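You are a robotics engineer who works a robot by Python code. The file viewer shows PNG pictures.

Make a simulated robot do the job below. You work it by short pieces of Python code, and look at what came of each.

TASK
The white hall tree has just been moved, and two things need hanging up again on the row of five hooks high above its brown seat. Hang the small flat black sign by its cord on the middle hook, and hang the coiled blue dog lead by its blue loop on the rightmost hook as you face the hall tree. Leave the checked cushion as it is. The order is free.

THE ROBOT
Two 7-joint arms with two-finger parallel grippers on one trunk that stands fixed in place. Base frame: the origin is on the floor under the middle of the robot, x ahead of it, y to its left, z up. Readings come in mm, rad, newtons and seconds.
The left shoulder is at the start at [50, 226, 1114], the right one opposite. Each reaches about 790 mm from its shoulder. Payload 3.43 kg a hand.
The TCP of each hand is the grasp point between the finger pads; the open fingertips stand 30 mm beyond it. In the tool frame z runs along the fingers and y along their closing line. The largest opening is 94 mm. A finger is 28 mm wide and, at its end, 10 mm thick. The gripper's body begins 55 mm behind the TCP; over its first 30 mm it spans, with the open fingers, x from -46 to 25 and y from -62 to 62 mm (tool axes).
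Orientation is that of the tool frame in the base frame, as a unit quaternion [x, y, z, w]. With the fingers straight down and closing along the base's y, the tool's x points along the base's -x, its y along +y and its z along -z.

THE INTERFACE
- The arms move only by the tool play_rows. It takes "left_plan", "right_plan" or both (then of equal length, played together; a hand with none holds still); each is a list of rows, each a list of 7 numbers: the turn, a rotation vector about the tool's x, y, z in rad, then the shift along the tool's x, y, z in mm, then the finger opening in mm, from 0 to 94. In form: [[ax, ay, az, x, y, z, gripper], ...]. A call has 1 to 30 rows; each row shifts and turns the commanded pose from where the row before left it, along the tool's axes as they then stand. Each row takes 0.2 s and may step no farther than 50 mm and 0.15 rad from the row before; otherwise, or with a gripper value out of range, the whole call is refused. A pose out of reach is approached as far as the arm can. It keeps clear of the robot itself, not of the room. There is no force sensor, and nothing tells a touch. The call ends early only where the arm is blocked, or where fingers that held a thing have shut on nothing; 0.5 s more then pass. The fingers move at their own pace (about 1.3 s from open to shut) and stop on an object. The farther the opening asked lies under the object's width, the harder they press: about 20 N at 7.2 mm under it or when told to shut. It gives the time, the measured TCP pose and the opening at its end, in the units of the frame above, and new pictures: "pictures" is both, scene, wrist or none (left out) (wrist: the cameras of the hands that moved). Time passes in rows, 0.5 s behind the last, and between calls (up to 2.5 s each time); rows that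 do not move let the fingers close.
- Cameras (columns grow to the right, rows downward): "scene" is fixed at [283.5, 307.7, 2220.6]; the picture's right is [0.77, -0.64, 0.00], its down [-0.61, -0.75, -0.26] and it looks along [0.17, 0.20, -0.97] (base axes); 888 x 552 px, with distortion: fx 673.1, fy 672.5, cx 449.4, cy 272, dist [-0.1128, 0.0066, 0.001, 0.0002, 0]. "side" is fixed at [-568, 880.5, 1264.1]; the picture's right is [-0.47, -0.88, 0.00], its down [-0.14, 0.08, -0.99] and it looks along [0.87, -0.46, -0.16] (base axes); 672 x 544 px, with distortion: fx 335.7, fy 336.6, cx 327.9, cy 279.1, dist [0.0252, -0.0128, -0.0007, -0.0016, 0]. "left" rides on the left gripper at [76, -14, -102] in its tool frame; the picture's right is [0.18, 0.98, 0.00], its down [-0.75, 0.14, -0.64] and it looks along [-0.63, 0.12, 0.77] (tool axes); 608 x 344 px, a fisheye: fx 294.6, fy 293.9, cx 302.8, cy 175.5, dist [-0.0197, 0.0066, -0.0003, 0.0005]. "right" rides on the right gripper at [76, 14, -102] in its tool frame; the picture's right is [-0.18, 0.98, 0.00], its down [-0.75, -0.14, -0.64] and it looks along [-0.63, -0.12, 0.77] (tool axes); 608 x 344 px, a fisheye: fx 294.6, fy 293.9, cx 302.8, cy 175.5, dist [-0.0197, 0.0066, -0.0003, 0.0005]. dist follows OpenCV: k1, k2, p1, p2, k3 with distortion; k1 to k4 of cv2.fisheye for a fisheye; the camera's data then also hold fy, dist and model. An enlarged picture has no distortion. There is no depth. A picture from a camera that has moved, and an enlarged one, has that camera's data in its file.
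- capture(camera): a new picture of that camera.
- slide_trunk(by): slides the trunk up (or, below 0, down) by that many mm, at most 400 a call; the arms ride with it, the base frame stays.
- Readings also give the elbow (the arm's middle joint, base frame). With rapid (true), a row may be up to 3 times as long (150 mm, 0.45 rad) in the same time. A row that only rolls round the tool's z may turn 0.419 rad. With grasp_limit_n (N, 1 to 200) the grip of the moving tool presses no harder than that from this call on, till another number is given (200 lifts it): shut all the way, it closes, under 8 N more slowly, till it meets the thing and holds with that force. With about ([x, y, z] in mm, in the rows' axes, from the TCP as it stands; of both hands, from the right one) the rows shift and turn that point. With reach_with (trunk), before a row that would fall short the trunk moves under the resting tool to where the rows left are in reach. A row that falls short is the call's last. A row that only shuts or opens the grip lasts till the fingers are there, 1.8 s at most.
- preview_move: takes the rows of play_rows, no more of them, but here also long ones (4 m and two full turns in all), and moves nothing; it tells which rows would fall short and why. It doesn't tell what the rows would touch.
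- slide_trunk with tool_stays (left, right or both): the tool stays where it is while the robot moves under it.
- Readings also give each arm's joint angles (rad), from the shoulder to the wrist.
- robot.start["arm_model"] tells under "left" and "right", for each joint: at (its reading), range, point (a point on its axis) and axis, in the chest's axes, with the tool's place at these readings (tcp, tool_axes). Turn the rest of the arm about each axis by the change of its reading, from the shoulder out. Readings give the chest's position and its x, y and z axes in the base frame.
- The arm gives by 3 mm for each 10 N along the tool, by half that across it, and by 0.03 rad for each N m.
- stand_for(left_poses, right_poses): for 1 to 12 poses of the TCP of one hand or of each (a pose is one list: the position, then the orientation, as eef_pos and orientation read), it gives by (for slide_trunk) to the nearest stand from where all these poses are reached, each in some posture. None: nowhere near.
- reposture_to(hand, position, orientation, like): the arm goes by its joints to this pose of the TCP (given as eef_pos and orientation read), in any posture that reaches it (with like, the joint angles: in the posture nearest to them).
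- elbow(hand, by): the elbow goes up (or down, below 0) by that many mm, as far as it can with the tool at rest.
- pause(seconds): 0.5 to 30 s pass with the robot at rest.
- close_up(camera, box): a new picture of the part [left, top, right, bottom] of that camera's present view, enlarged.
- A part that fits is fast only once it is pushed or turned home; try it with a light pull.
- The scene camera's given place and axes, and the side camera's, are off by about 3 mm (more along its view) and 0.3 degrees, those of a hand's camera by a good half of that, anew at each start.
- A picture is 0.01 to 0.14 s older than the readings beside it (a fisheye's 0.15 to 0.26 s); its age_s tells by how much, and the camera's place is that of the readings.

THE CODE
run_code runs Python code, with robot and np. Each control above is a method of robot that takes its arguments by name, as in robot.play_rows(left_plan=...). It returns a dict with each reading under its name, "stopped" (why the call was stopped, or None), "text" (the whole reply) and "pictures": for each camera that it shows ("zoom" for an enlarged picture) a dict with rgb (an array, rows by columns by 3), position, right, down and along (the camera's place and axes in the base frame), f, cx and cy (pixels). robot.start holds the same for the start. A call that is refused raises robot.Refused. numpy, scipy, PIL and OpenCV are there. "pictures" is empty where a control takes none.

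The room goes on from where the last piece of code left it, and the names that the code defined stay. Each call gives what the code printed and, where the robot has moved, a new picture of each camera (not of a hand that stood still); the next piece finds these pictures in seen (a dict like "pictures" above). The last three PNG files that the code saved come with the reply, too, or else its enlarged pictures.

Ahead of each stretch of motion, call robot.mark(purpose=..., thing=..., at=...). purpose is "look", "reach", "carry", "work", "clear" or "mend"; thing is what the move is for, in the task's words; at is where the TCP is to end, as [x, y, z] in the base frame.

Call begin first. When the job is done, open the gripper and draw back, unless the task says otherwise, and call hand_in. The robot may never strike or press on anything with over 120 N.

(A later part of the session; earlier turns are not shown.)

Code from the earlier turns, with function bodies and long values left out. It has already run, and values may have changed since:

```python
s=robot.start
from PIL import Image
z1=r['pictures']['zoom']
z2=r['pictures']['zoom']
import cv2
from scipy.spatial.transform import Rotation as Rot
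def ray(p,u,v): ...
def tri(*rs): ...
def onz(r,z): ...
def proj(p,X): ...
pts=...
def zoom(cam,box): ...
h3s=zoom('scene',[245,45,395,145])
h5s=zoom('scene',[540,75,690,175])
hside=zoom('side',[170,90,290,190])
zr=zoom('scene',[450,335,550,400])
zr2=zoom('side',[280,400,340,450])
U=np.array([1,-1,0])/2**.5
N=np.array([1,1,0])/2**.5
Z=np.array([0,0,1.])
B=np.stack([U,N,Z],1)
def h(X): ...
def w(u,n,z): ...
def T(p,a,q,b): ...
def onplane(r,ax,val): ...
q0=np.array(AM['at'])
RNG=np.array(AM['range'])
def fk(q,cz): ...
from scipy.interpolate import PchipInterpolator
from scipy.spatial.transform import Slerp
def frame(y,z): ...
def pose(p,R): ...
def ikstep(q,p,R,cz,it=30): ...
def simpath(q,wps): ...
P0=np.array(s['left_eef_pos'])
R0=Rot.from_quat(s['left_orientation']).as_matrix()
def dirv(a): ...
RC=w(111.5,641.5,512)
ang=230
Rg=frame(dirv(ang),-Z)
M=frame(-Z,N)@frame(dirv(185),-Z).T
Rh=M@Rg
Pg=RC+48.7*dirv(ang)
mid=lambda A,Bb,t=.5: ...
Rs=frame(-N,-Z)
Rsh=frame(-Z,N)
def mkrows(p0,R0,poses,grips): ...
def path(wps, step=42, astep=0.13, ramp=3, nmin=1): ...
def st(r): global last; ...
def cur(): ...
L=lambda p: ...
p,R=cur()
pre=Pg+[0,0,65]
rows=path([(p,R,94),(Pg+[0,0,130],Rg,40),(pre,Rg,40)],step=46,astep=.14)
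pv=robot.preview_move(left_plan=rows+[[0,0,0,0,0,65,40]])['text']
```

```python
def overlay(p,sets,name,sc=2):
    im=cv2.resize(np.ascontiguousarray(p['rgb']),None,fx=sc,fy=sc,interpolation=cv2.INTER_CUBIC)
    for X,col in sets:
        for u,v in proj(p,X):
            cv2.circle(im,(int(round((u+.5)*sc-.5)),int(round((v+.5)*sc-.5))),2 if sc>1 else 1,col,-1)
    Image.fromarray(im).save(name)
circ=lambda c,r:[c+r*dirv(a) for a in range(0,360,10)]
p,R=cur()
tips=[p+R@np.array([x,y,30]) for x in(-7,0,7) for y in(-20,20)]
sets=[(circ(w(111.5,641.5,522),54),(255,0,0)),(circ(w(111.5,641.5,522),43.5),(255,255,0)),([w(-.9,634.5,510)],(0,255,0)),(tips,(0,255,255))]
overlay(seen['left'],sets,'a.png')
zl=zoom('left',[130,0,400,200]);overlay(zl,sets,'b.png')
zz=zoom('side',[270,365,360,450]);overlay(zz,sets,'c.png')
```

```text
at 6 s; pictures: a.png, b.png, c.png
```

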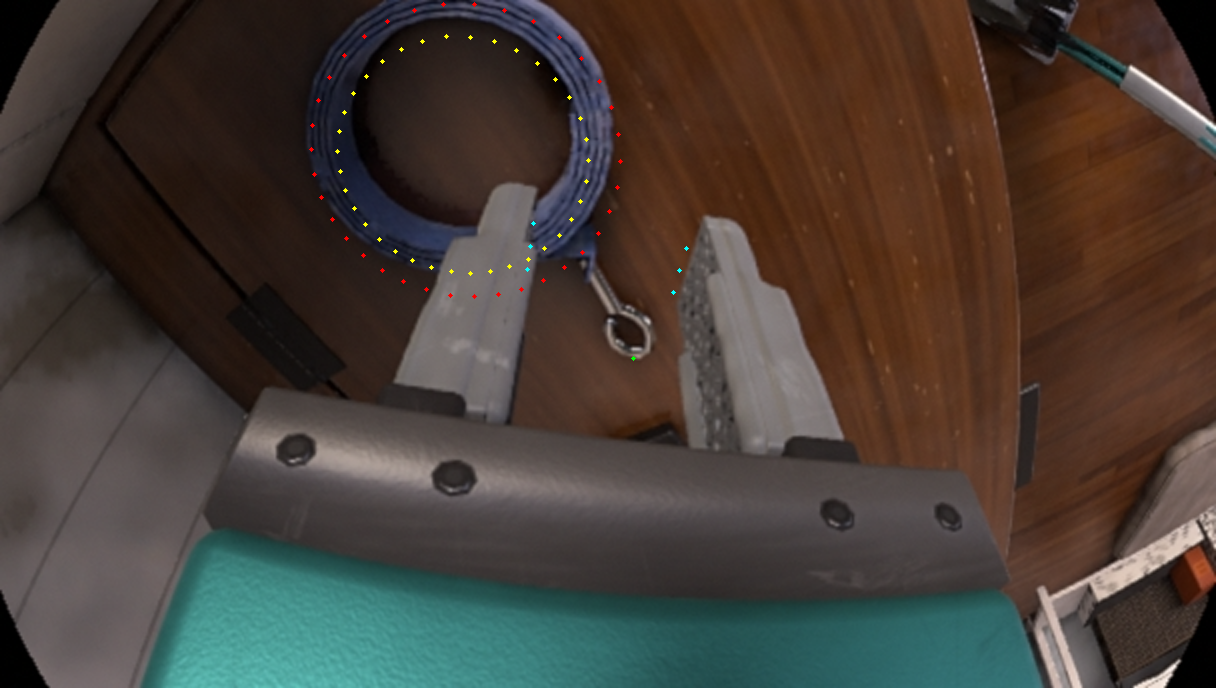

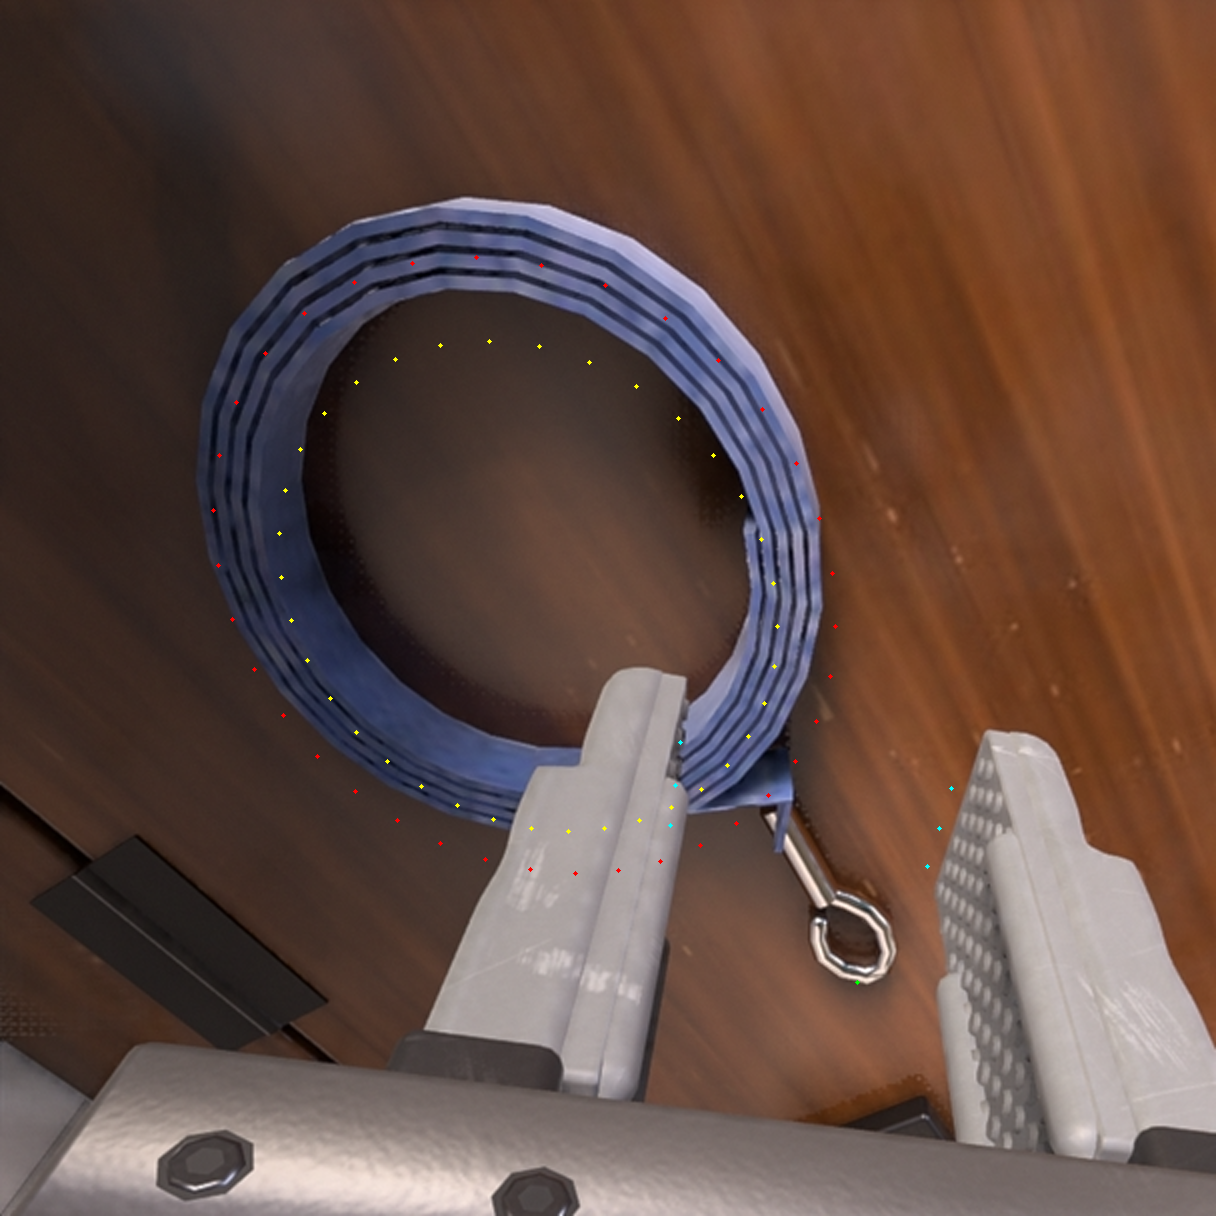

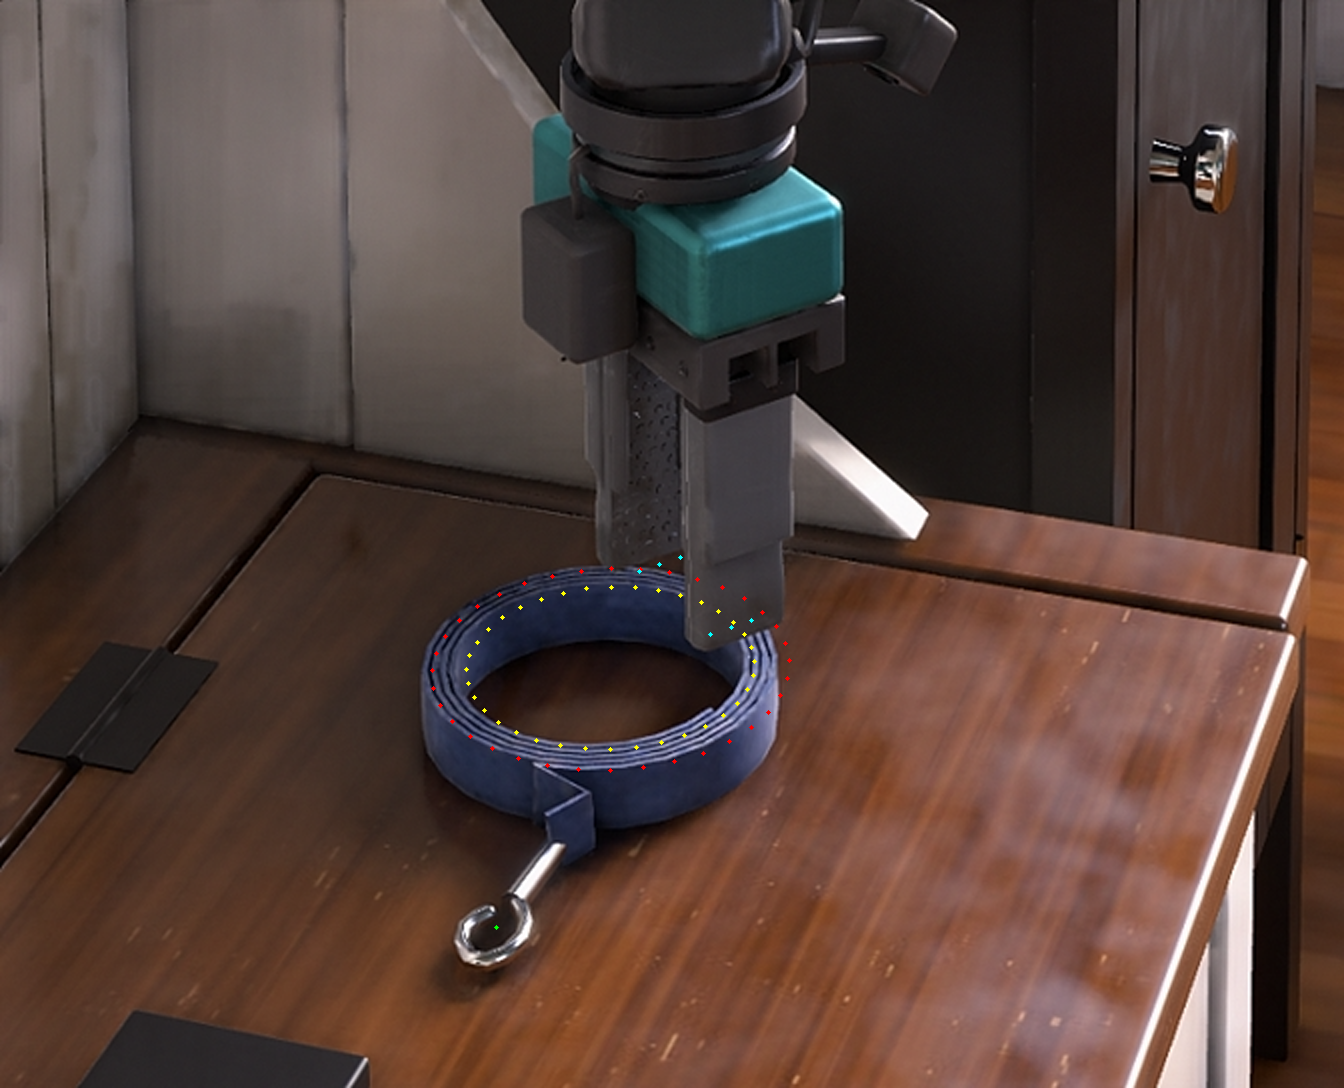

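```python
from scipy.optimize import least_squares
Pa,Ra=cur()
hv=lambda u,v:((u+.5)/2-.5,(v+.5)/2-.5)
OBS=[]  # (cam, picture, px, point name or known XYZ)
def add(name,*l):
    for cam,pic,px in l: OBS.append((cam,pic,px,name))
for k,(a,b) in pts.items():
    if k not in('ring','cordL','cordR','clip'): add(k,('scene',z1,a),('side',z2,b))
for k,(p_,a,b) in {'3 lowball':(h3s,(411,459),(233,269)),'3 upball':(h3s,(345,149),(177,73)),'3 bend':(h3s,(447,470),(216,334)),'3 root':(h3s,(477,248),(110,341)),
 '5 lowball':(h5s,(392,440),(568,395)),'5 upball':(h5s,(497,142),(529,254)),'5 bend':(h5s,(366,445),(554,440)),'5 root':(h5s,(375,220),(473,443))}.items():
    add(k,('scene',p_,a),('side',hside,b))
add('hingeFL',('scene',z1,(627,183)),('side',z2,(304,161)),('left',zl,hv(328,1000)))
add('hingeFR',('scene',z1,(716,191)),('side',z2,(333,122)),('left',zl,hv(136,835)))
add('hingeBR',('scene',z1,(720,134)),('side',z2,(294,116)),('left',zl,hv(30,901)))
add('strapend',('scene',zr,(461,387)),('side',zr2,(423,222)),('left',zl,hv(751,520)))
add('fold',('scene',zr,(305,313)),('side',zr2,(320,292)),('left',zl,hv(791,801)))
add('clip',('scene',zr,(141,260)),('side',zr2,(238,413)),('left',zl,hv(853,937)))
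tp=lambda P,R,x,y,z=30:P+R@np.array([x,y,z])
add(tp(Pa,Ra,14,20.5),('left',zl,hv(987,731)))
add(tp(Pa,Ra,-14,20.5),('left',zl,hv(934,893)),('side',zz,hv(686,640)))
add(tp(Pa,Ra,14,-20.5),('left',zl,hv(686,675)))
add(tp(Pa,Ra,-14,-20.5),('side',zz,hv(608,570)))
CAMS=['scene','side','left']
def corr(cam,pic,c=None):
    c=CAL[cam] if c is None else c
    A=np.stack([pic['right'],pic['down'],pic['along']],1)
    A2=A@Rot.from_rotvec(c[3:]).as_matrix()
    q=dict(pic);q['position']=pic['position']+A@c[:3];q['right'],q['down'],q['along']=A2.T
    return q
def bundle():
    global CAL,PTS
    names=sorted({o[3] for o in OBS if isinstance(o[3],str)})
    X0=[tri(*[ray(o[1],*o[2]) for o in OBS if isinstance(o[3],str) and o[3]==n])[0] for n in names]
    def res(x):
        r=[]
        for i,c in enumerate(CAMS):
            k=.6 if c=='left' else 1
            r+=list(x[6*i:6*i+6]/(k*np.array([2.5,2.5,4,.004,.004,.004])))
        for cam,pic,px,n in OBS:
            X=x[18+3*names.index(n):][:3] if isinstance(n,str) else n
            i=CAMS.index(cam);q=corr(cam,pic,x[6*i:6*i+6])
            dist=np.linalg.norm(X-q['position'])
            r+=list((proj(q,X)[0]-px)*dist/q['f']/(.5 if cam=='left' else .8))
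        return np.array(r)
    sol=least_squares(res,np.r_[np.zeros(18),np.ravel(X0)],x_scale=np.r_[np.tile([1,1,1,.001,.001,.001],3),np.ones(3*len(names))])
    CAL={c:sol.x[6*i:6*i+6] for i,c in enumerate(CAMS)}
    PTS={n:sol.x[18+3*i:][:3] for i,n in enumerate(names)}
    sd=np.sqrt(np.diag(np.linalg.inv(sol.jac.T@sol.jac)))
    print('cost',sol.cost,'max',np.abs(sol.fun).max())
    for c in CAMS:print(c,CAL[c][:3],np.degrees(CAL[c][3:]))
    for i,n in enumerate(names):print(n,h(PTS[n]),sd[18+3*i:][:3])
bundle()
q=corr('left',zl);zt=(PTS['strapend'][2]+PTS['fold'][2])/2
def fitc(P):
    P=np.array(P)[:,:2];a=np.linalg.lstsq(np.c_[2*P,np.ones(len(P))],(P**2).sum(1),rcond=None)[0];return a[:2],np.sqrt(a[2]+a[:2]@a[:2])
print('outer',fitc([h(onz(ray(q,*hv(*px)),zt)) for px in [(197,478),(230,328),(285,263),(215,572),(283,700),(370,775),(450,812),(770,750),(805,680),(821,605)]]))
print('inner',fitc([h(onz(ray(q,*hv(*px)),zt)) for px in [(445,290),(520,293),(585,315),(650,360),(705,420),(745,490),(265,450),(275,560),(340,690),(430,757)]]))
print('wall',h(onz(ray(q,*hv(752,630)),zt)),h(onz(ray(q,*hv(812,650)),zt)))
```

```text
cost 19.952519671894912 max 2.4642820146122313
scene [-0.04 -1.29  0.29] [-0.05  0.14 -0.12]
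side [ 0.53 -0.23  2.75] [-0.13  0.12  0.07]
left [-1.47  1.52  3.01] [-0.08 -0.14 -0.05]
3 bend [-218.46  795.3  1447.96] [1.64 1.53 1.97]
3 lowball [-219.61  783.11 1476.75] [1.65 1.56 2.03]
3 root [-219.93  855.3  1447.91] [1.67 1.57 1.98]
3 upball [-219.48  808.3  1566.72] [1.73 1.71 2.22]
5 bend [ 141.36  795.14 1448.26] [1.6  1.56 1.93]
5 lowball [ 141.33  783.64 1476.38] [1.62 1.59 1.98]
5 root [ 140.99  854.87 1448.7 ] [1.64 1.61 1.96]
5 upball [ 141.2   808.88 1566.59] [1.72 1.72 2.15]
apex [-168.57  823.48  502.3 ] [1.2  0.89 1.22]
clip [  4.8  634.75 501.67] [0.54 0.59 0.78]
fold [ 53.93 623.46 517.36] [0.51 0.55 0.81]
hingeBR [111.09 807.38 497.55] [0.82 0.68 0.91]
hingeFL [ 51.67 768.01 497.57] [0.67 0.67 0.85]
hingeFR [111.   768.49 497.8 ] [0.76 0.64 0.9 ]
sign back left [-279.21  713.4   506.27] [1.18 0.95 1.23]
sign back right [-59.78 713.62 505.32] [1.03 0.76 1.16]
sign front left [-278.73  644.9   506.75] [1.12 0.94 1.23]
sign front right [-59.48 645.52 505.99] [0.98 0.75 1.16]
strapend [104.2  603.38 515.78] [0.5  0.49 0.92]
outer (array([115.93, 643.92]), np.float64(54.18520011912034))
inner (array([116.5 , 643.85]), np.float64(43.243840512242876))
wall [ 88.04 612.54 516.57] [ 79.31 604.75 516.57]
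at 6 s; pictures: none, as the robot has not moved
```

```python
RC=w(116,643.7,507)
Pg=w(84.8,607,532.5)
robot.mark(purpose='reach',thing='coiled blue dog lead',at=L(Pg))
p,R=cur()
rows=path([(p,R,40),(Pg+[0,0,25],Rg,40),(Pg,Rg,40)],step=25,ramp=2)
rows+=[[0,0,0,0,0,0,0]]
r=st(robot.play_rows(left_plan=rows,pictures='none'))
zz2=zoom('side',[270,365,360,450]);zl2=zoom('left',[130,0,430,230])
```

```text
stopped: None | t 7.8 | tcp(u,n,z) [ 84.92 607.19 533.2 ] gap 14.6 q [1.258, 0.716, -2.107, 1.021, -1.377, 0.824, -1.183] elbow [-95.74 487.76 920.4 ] chest [0.9, -0.1, 1003.6] [-31.0, 236.0]
at 8 s; pictures: scene, left, side, 030_zoom.png, 031_zoom.png
```

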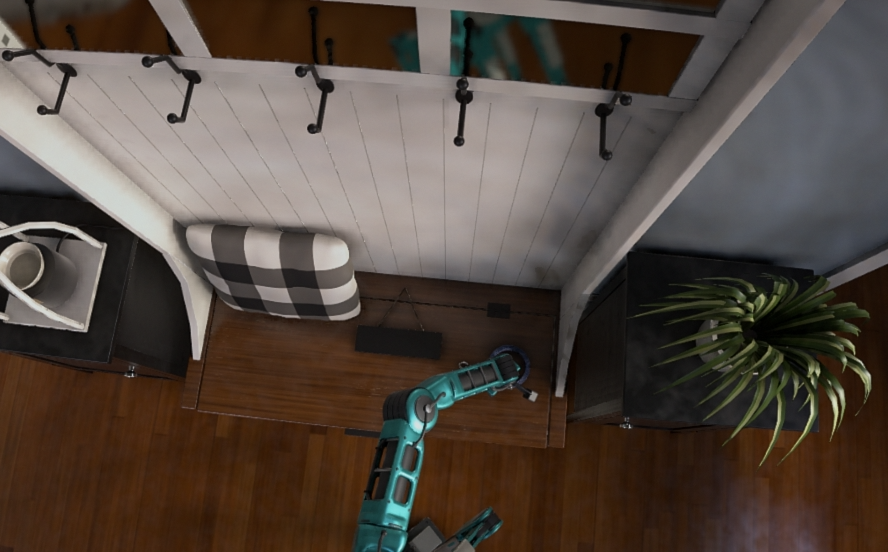

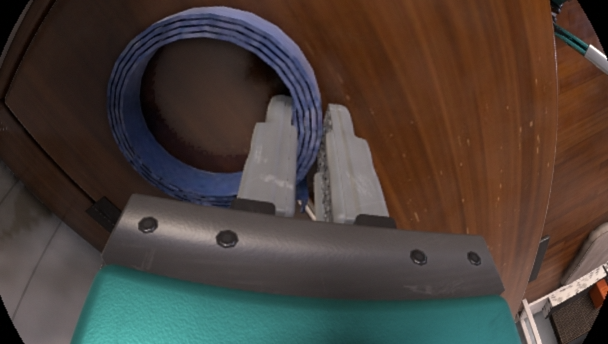

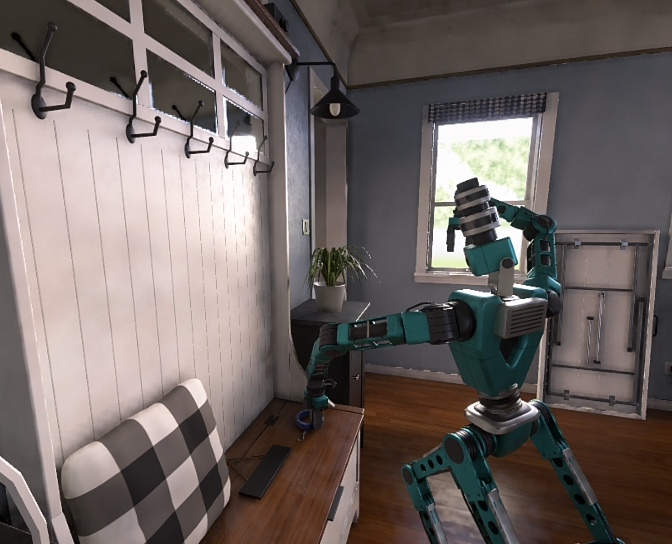

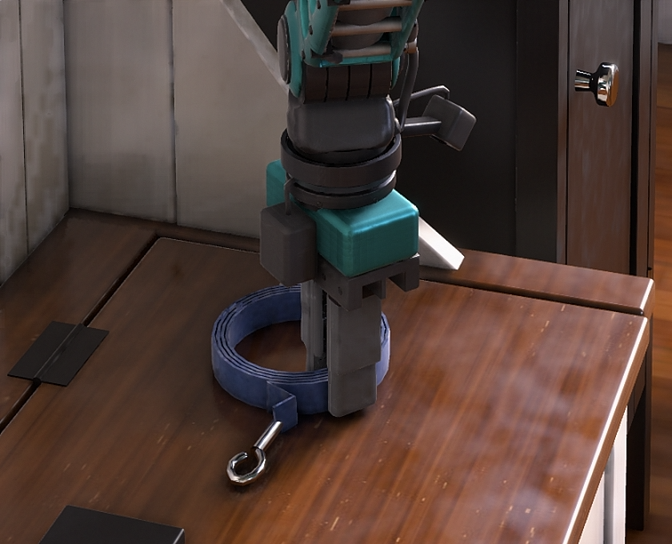

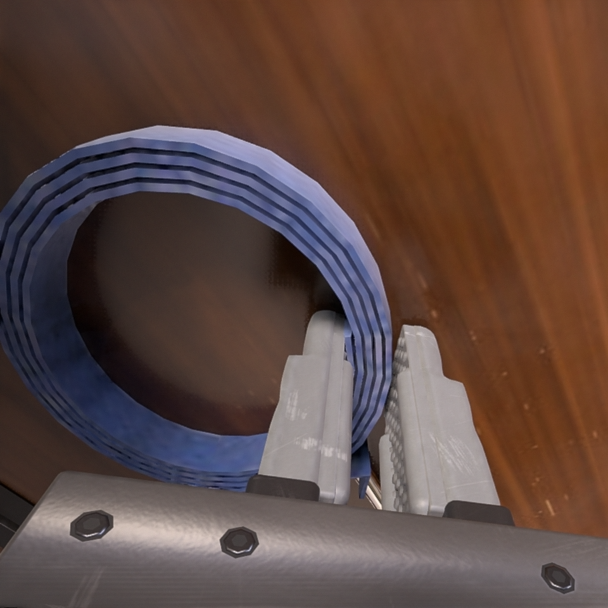

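```python
Pb,Rb=cur();left_grasp=seen['left']
rc_t=Rb.T@(RC-Pb);print(rc_t)
def tcp_for(c,R=Rh): return c-R@rc_t
hang=tcp_for(w(141,820,1410))
robot.mark(purpose='carry',thing='coiled blue dog lead',at=L(hang))
st(robot.slide_trunk(by=215))
p,R=cur()
pre=tcp_for(w(141,745,1456))
rows=path([(p,R,0),(w(150,670,1250),mid(R,Rh,.8),0),(pre,Rh,0)],step=44,astep=.125)
more=mkrows(pre,Rh,[(tcp_for(w(141,820,1456)),Rh),(hang,Rh)],[0,0])
pv=robot.preview_move(left_plan=rows+more)['text'];print(len(rows),pv,h(pre))
if 'every row is in reach' in pv and last['left_finger_gap']>8:
    r=st(robot.play_rows(left_plan=rows,pictures='none'))
```

```text
[  0.51 -48.01  26.07]
stopped: None | t 11.0 | tcp(u,n,z) [ 84.64 608.04 747.1 ] gap 14.6 q [1.267, 0.712, -2.128, 1.021, -1.36, 0.817, -1.187] elbow [ -96.31  487.2  1136.3 ] chest [0.3, 0.1, 1218.9] [-246.0, 21.0]
21 every row is in reach [ 174.58  718.93 1421.69]
stopped: None | t 15.6 | tcp(u,n,z) [ 169.71  717.71 1424.1 ] gap 14.6 q [2.128, 0.717, -1.772, 1.367, -2.731, 1.442, 0.541] elbow [-112.85  472.21 1344.2 ] chest [0.3, 0.0, 1219.0] [-246.0, 21.0]
at 16 s; pictures: scene, right, left, side
```

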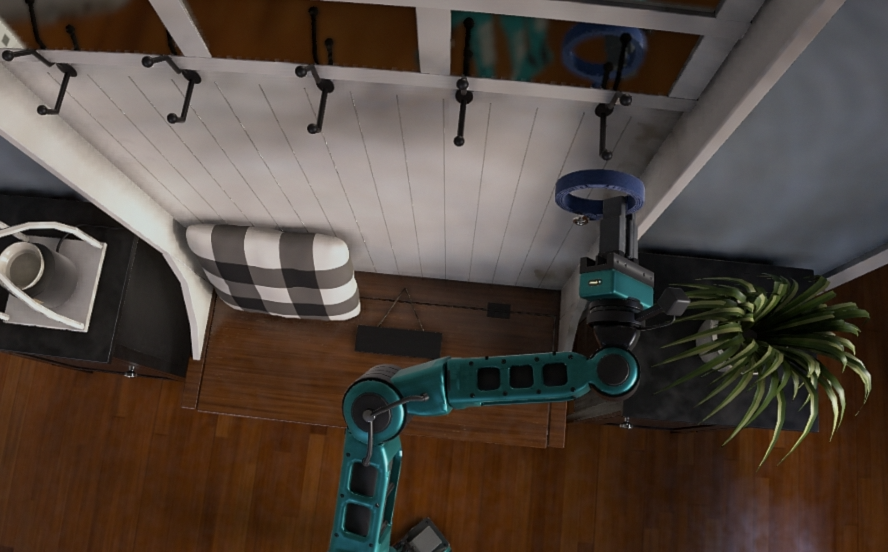

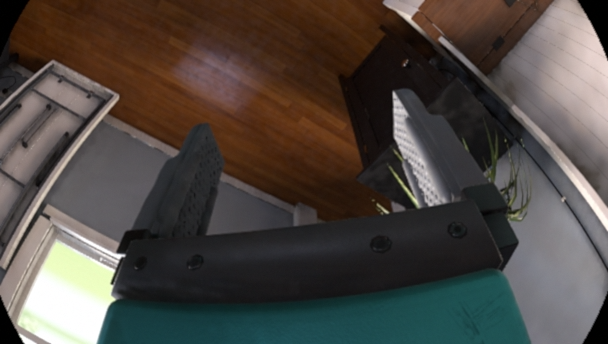

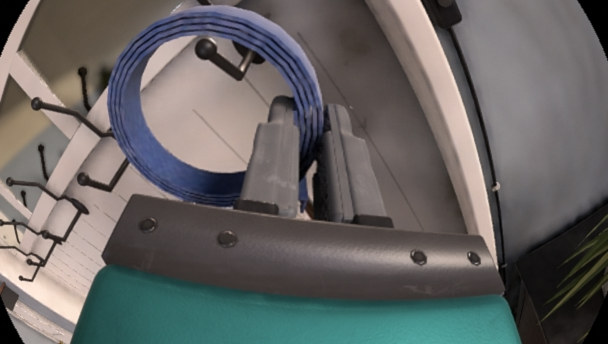

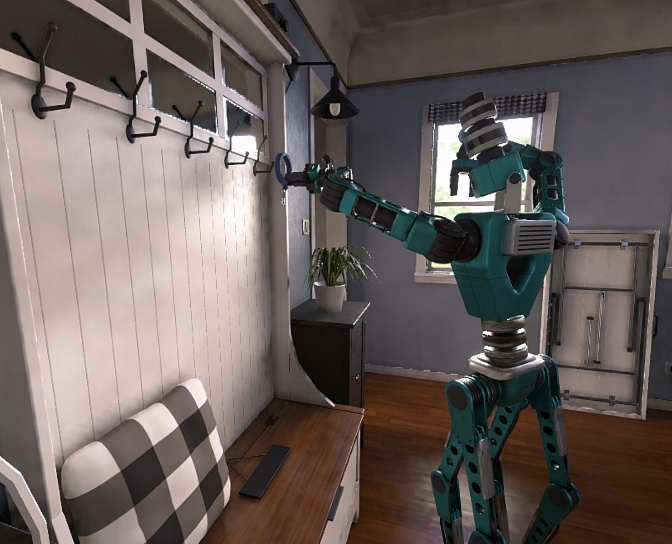

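```python
Pc,Rc=cur();print(np.degrees(Rot.from_matrix(Rc.T@Rh).as_rotvec()), h(Pc+Rc@rc_t))
def ringpts(P,R,rad,dz): return [P+R@(rc_t+np.array([rad*np.cos(a),rad*np.sin(a),dz])) for a in np.radians(range(0,360,10))]
hk=[PTS[k] for k in PTS if k[0] in '35']
sets=[(ringpts(Pc,Rc,54,-9.5),(255,0,0)),(ringpts(Pc,Rc,43.3,-9.5),(255,255,0)),(hk,(0,255,0))]
zl3=zoom('left',[130,0,370,170]);overlay(corr('left',zl3),sets,'a.png')
zs3=zoom('scene',[530,80,720,290]);overlay(corr('scene',zs3),sets,'b.png')
zd3=zoom('side',[240,125,345,215]);overlay(corr('side',zd3),sets,'c.png')
```

```text
[ 0.32 -0.13  0.48] [ 135.98  744.05 1458.07]
at 16 s; pictures: a.png, b.png, c.png
```

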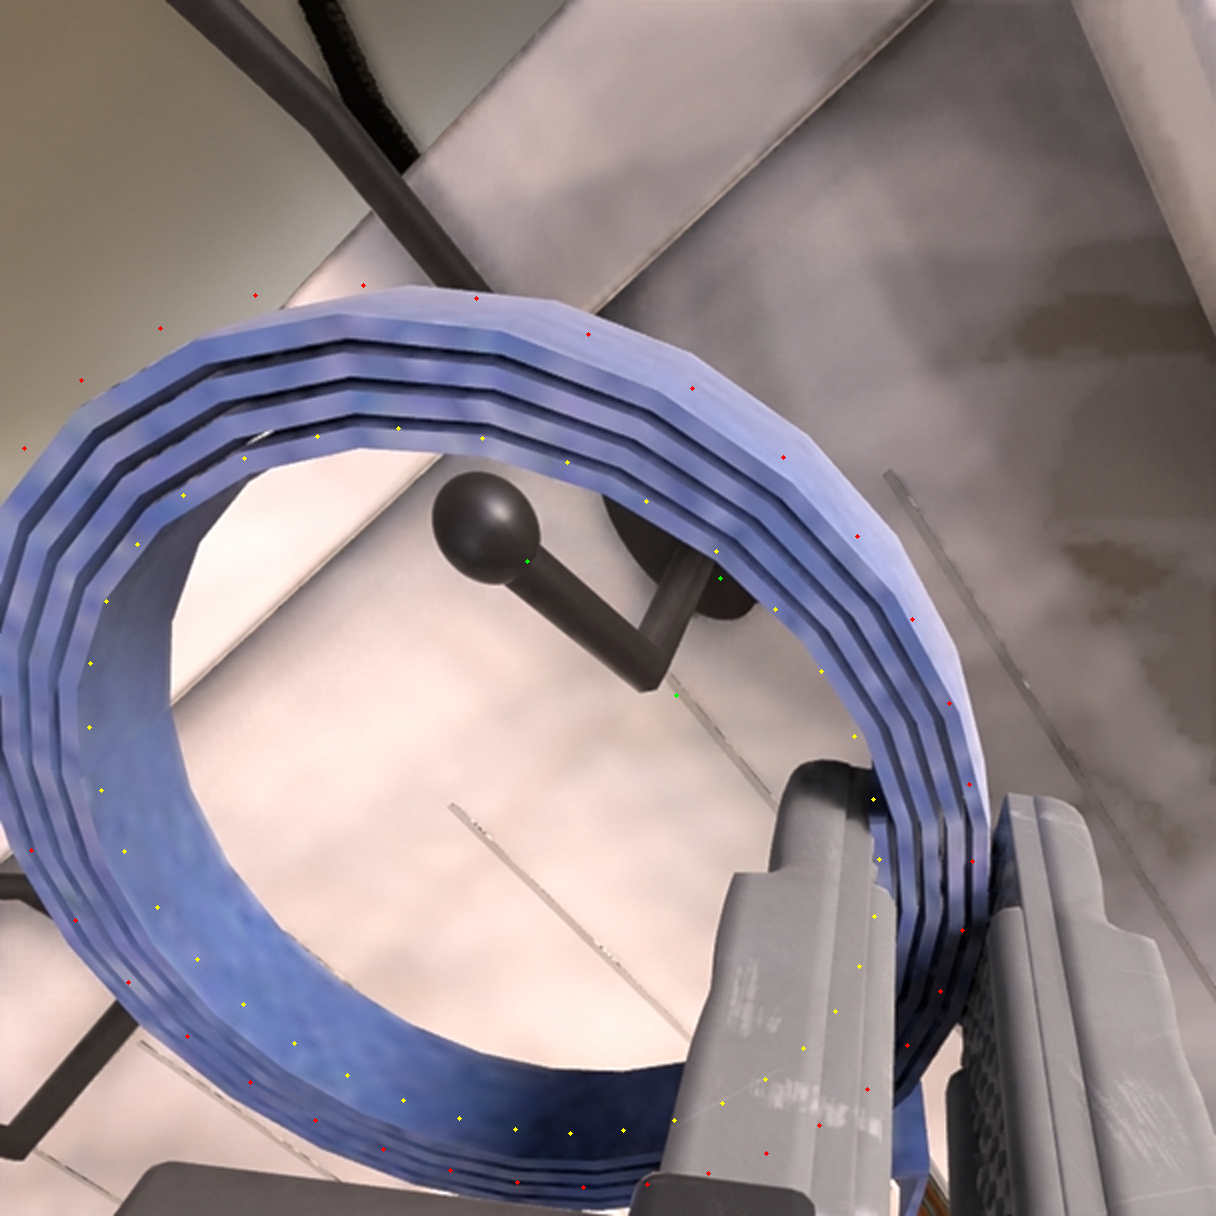

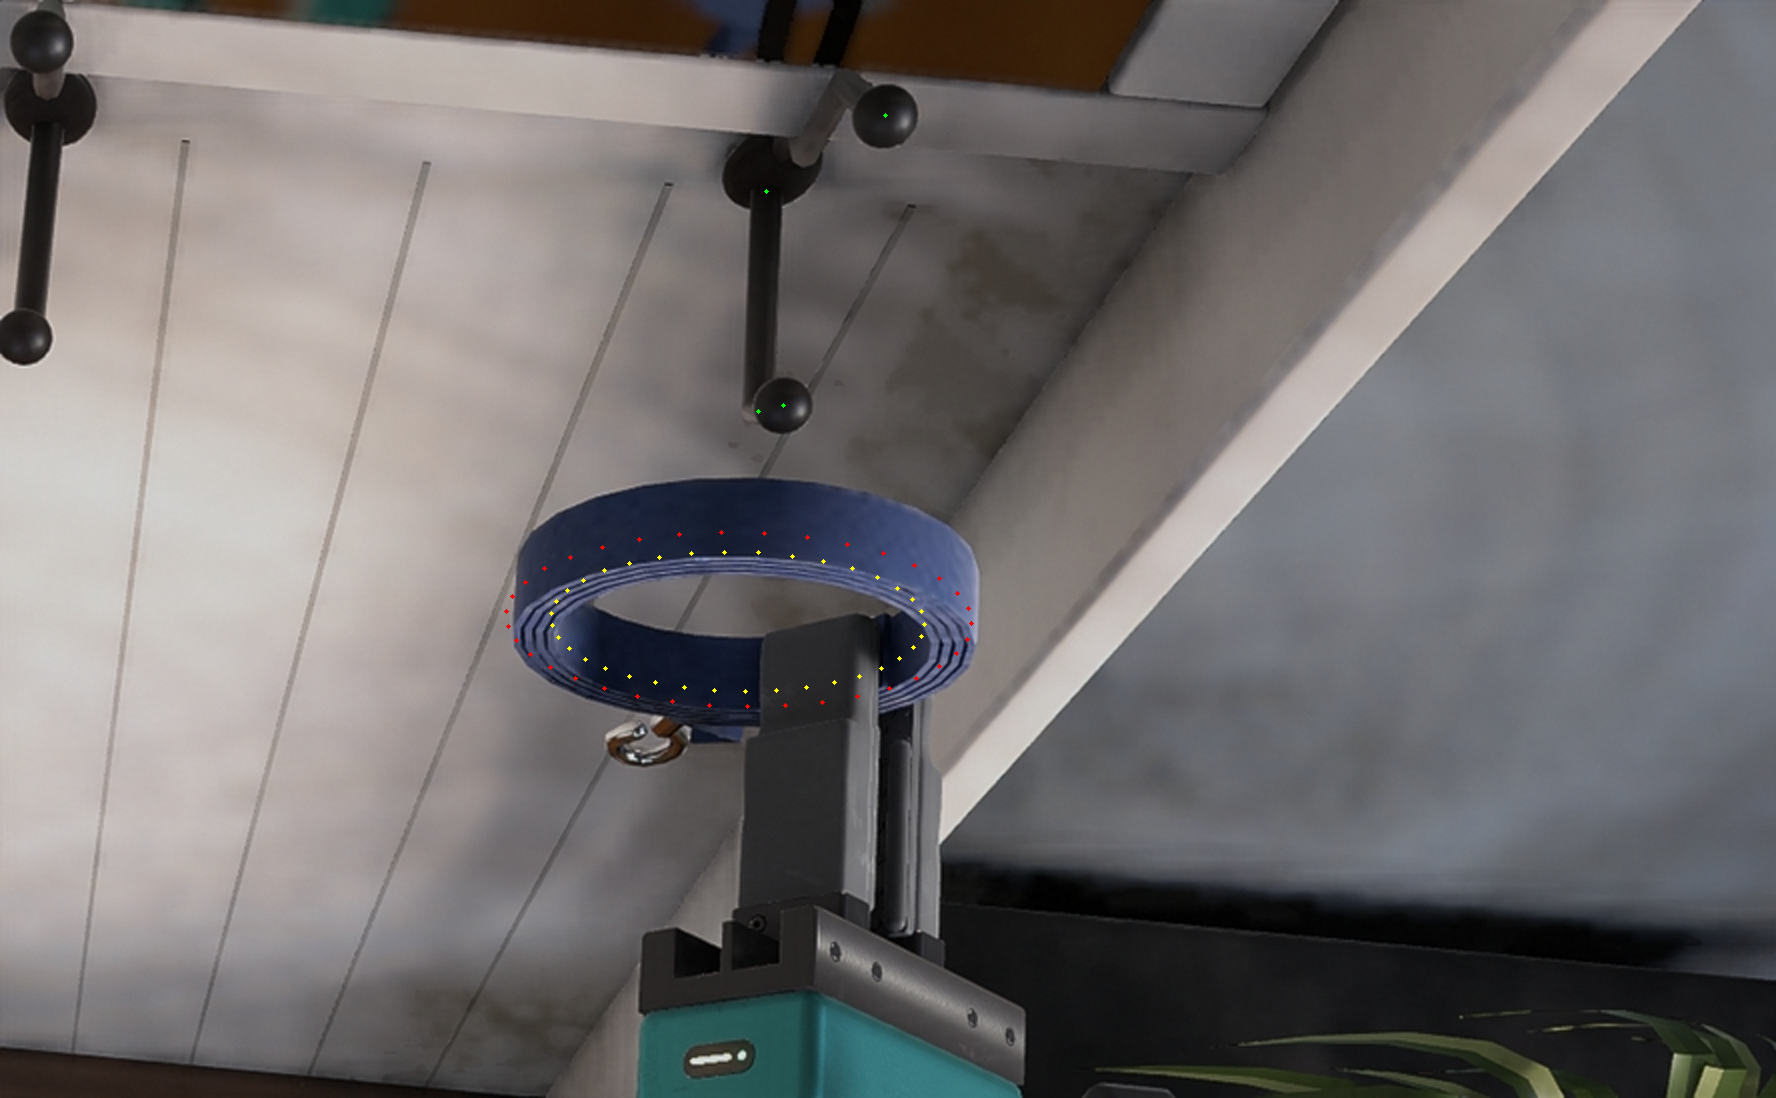

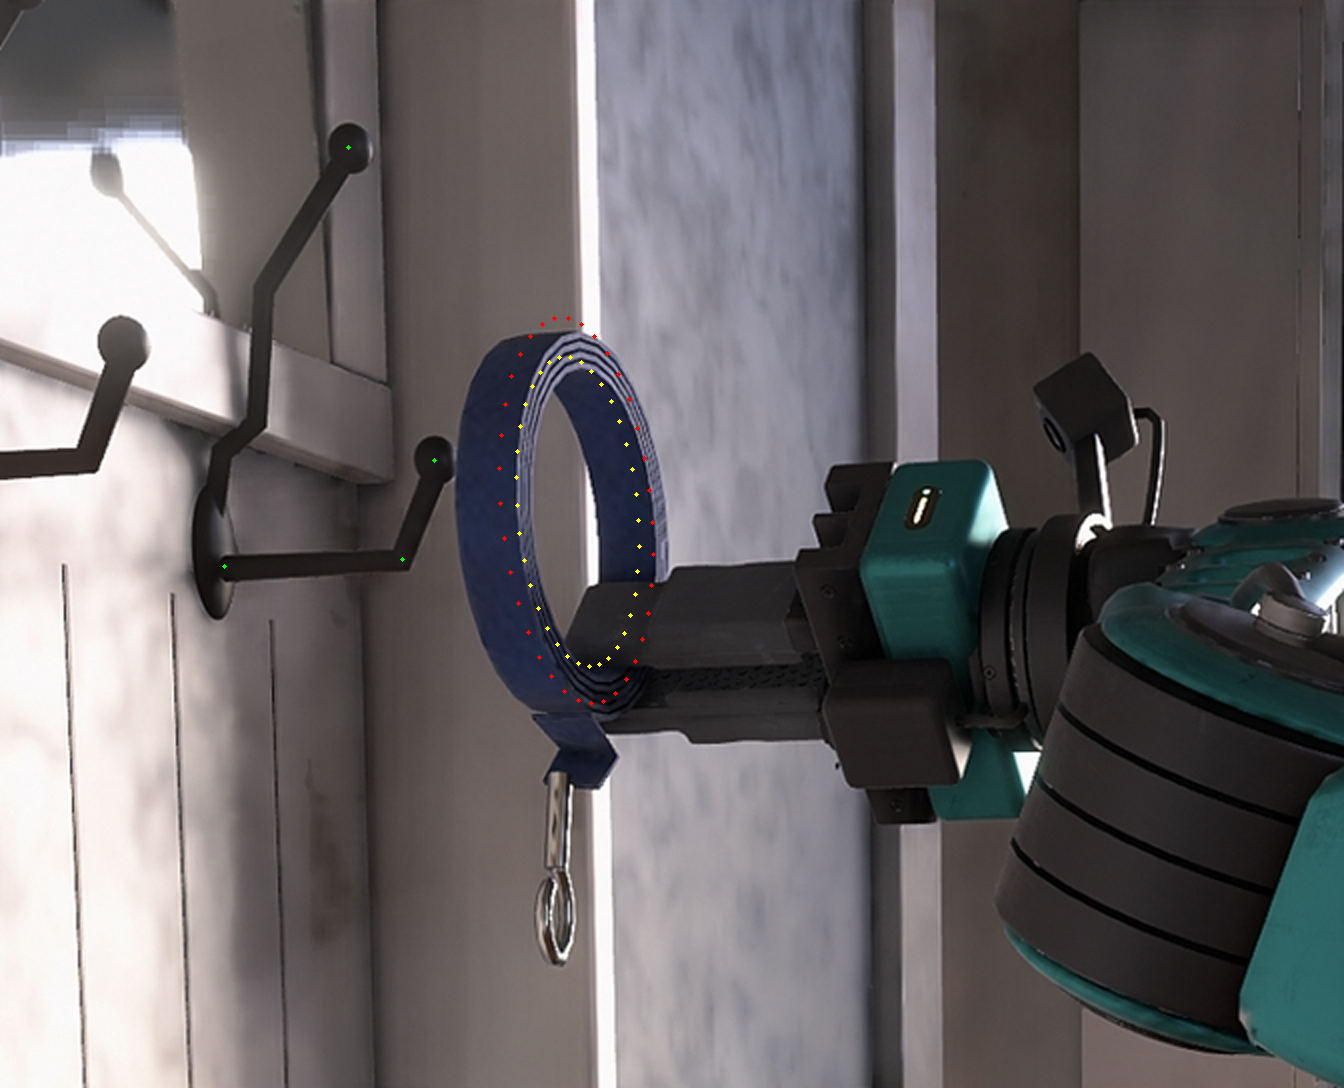

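```python
add('5 lowball',('left',zl3,hv(486,528)))
add('5 bend',('left',zl3,hv(647,664)))
g=14.6/2+.5
add(tp(Pc,Rc,14,g),('left',zl3,hv(1008,793)))
add(tp(Pc,Rc,14,-g),('scene',zs3,hv(890,614)))
bundle()
print('bar dia',32/h5s['f']*((PTS['5 bend']-h5s['position'])@h5s['along']),'ball',58/h5s['f']*((PTS['5 lowball']-h5s['position'])@h5s['along']))
a=corr('scene',zs3);b=corr('side',zd3)
X,e=tri(ray(a,*hv(745,640)),ray(b,*hv(591,526)));print('ring face centre',h(X),e,'model',h(Pc+Rc@(rc_t+[0,0,-9.5])))
print('inner top',h(onplane(ray(b,*hv(578,367)),U,h(X)[0])))
```

```text
cost 45.94549379228696 max 3.3111841724691926
scene [-4.01 -0.87 -4.45] [ 0.01  0.26 -0.04]
side [ 2.14 -0.94 -5.22] [-0.04  0.11  0.2 ]
left [-1.71  1.25  2.79] [-0.18 -0.15 -0.17]
3 bend [-220.18  794.3  1453.36] [1.26 1.1  1.07]
3 lowball [-221.33  781.99 1482.31] [1.27 1.13 1.08]
3 root [-221.7   854.45 1453.36] [1.26 1.1  1.06]
3 upball [-221.32  806.88 1572.8 ] [1.27 1.21 1.08]
5 bend [ 140.57  793.71 1454.58] [0.61 0.92 0.57]
5 lowball [ 140.    781.81 1482.53] [0.59 0.93 0.54]
5 root [ 139.25  853.09 1454.3 ] [1.02 0.99 0.96]
5 upball [ 139.12  806.57 1572.57] [1.04 1.02 0.96]
apex [-169.35  825.08  501.96] [1.16 0.71 1.18]
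clip [  4.47 635.21 501.3 ] [0.53 0.57 0.77]
fold [ 53.82 623.84 517.11] [0.5  0.53 0.81]
hingeBR [111.   808.17 497.88] [0.78 0.64 0.88]
hingeFL [ 51.47 768.82 497.69] [0.64 0.63 0.82]
hingeFR [110.95 769.18 498.07] [0.72 0.61 0.88]
sign back left [-280.47  714.71  505.32] [1.12 0.76 1.19]
sign back right [-60.36 714.45 505.14] [1.01 0.7  1.15]
sign front left [-280.08  645.85  505.66] [1.05 0.79 1.19]
sign front right [-60.16 646.04 505.68] [0.96 0.71 1.15]
strapend [104.27 603.7  515.58] [0.49 0.47 0.91]
bar dia 7.564838484706628 ball 13.216595020963197
ring face centre [ 137.27  730.24 1460.15] [0.4, 0.4] model [ 135.93  734.55 1458.09]
inner top [ 137.27  732.83 1505.29]
at 16 s; pictures: none, as the robot has not moved
```

```python
p,R=cur()
hang=w(172.4,798,1379)
robot.mark(purpose='carry',thing='coiled blue dog lead',at=L(hang))
rows=path([(p,R,0),(w(172.4,782,1423),R,0),(w(172.4,797,1407),R,0),(hang,R,0)],step=20,ramp=2)
r=st(robot.play_rows(left_plan=rows,pictures='none'))
zl4=zoom('left',[70,0,370,200]);zs4=zoom('scene',[530,60,720,230]);zd4=zoom('side',[235,135,325,225])
```

```text
stopped: None | t 17.6 | tcp(u,n,z) [ 172.75  797.69 1379.4 ] gap 14.6 q [2.077, 0.654, -1.965, 1.082, -2.704, 1.157, 0.656] elbow [ -85.98  472.77 1333.4 ] chest [-0.0, 0.4, 1219.5] [-246.0, 21.0]
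at 18 s; pictures: scene, left, side, 041_zoom.png, 042_zoom.png, 043_zoom.png
```

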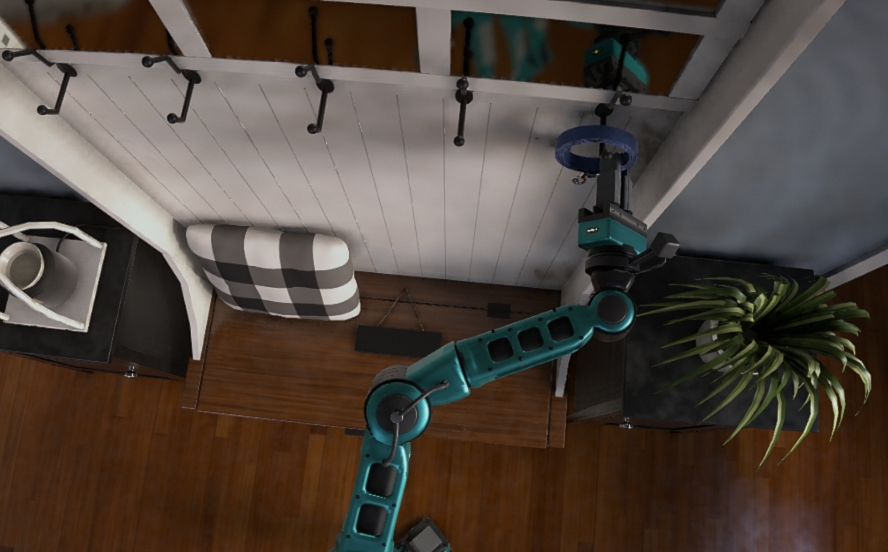

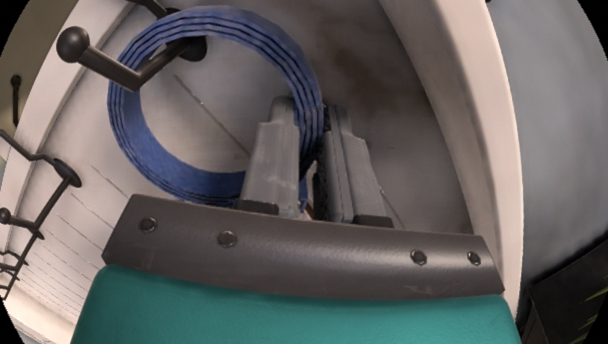

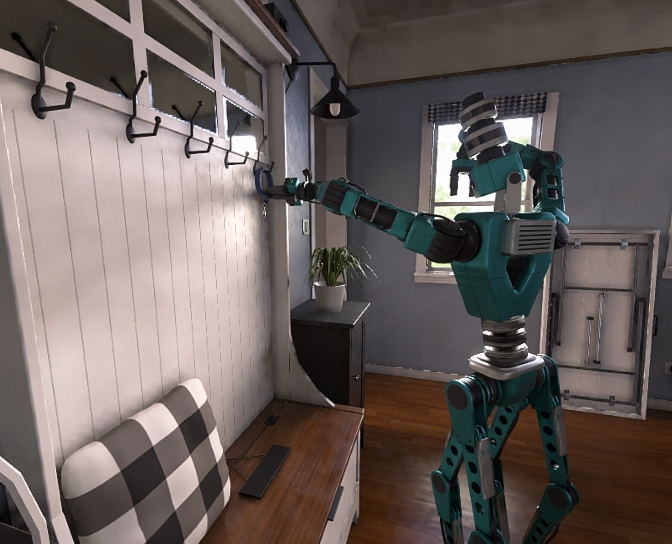

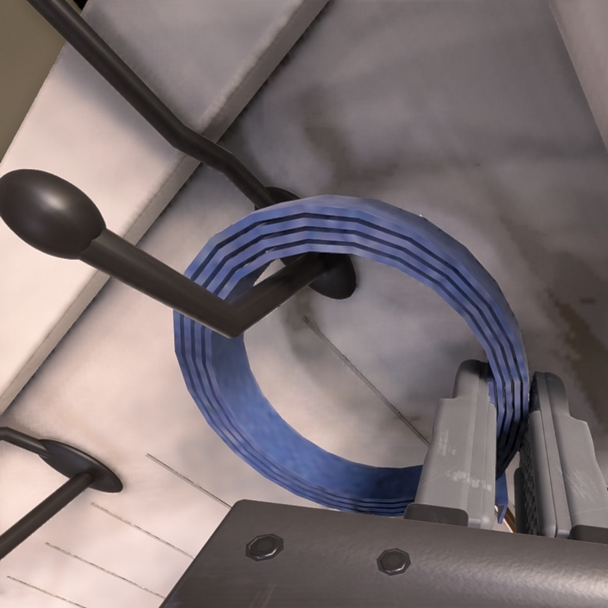

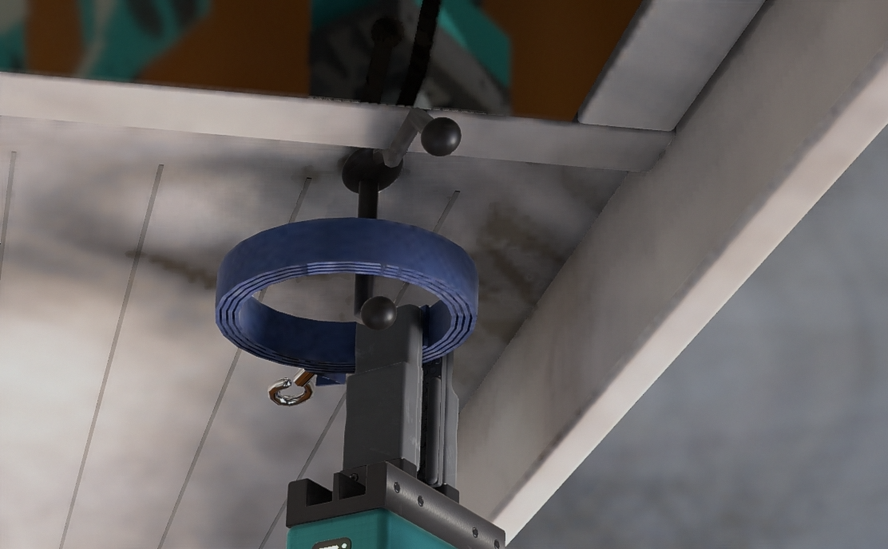

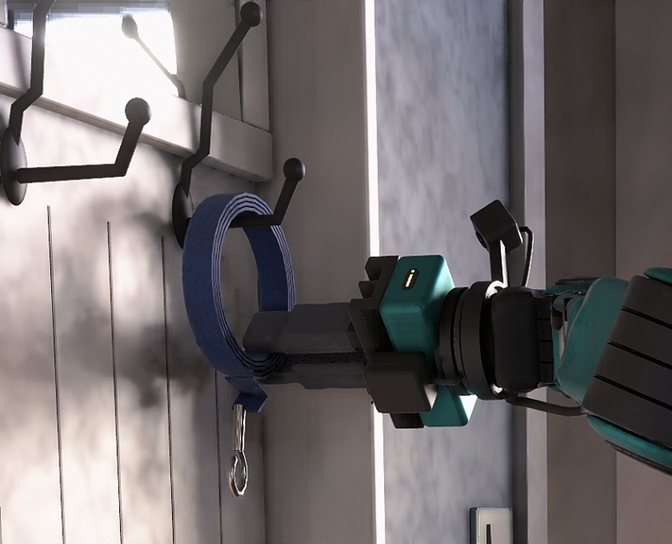

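```python
p,R=cur()
SC=sum(PTS[k] for k in PTS if k.startswith('sign'))/4;print(h(SC))
pre=SC.copy();pre[2]=585
back=w(172.7,725,1379)
rows1=[[0,0,0,0,0,0,38],[0,0,0,0,0,0,38]]+path([(p,R,38),(back,R,38)],step=30,ramp=1)
robot.mark(purpose='clear',thing='coiled blue dog lead',at=L(back))
r=st(robot.play_rows(left_plan=rows1,pictures='none'))
p,R=cur()
rows=path([(p,R,38),(w(90,680,1260),mid(R,Rs,.2),55),(pre+[0,0,215],Rs,90)],step=46,astep=.14)
print(len(rows),robot.preview_move(left_plan=rows+[[0,0,0,0,0,58,90]])['text'])
zd5=zoom('side',[235,135,325,225])
```

```text
[-170.27  680.26  505.45]
stopped: None | t 19.7 | tcp(u,n,z) [ 172.96  724.22 1377.8 ] gap 38.2 q [2.15, 0.73, -1.948, 1.428, -2.714, 1.417, 0.703] elbow [-114.48  472.7  1342.7 ] chest [-0.1, 0.5, 1219.5] [-246.0, 21.0]
18 every row is in reach
at 20 s; pictures: scene, left, side, 047_zoom.png
```

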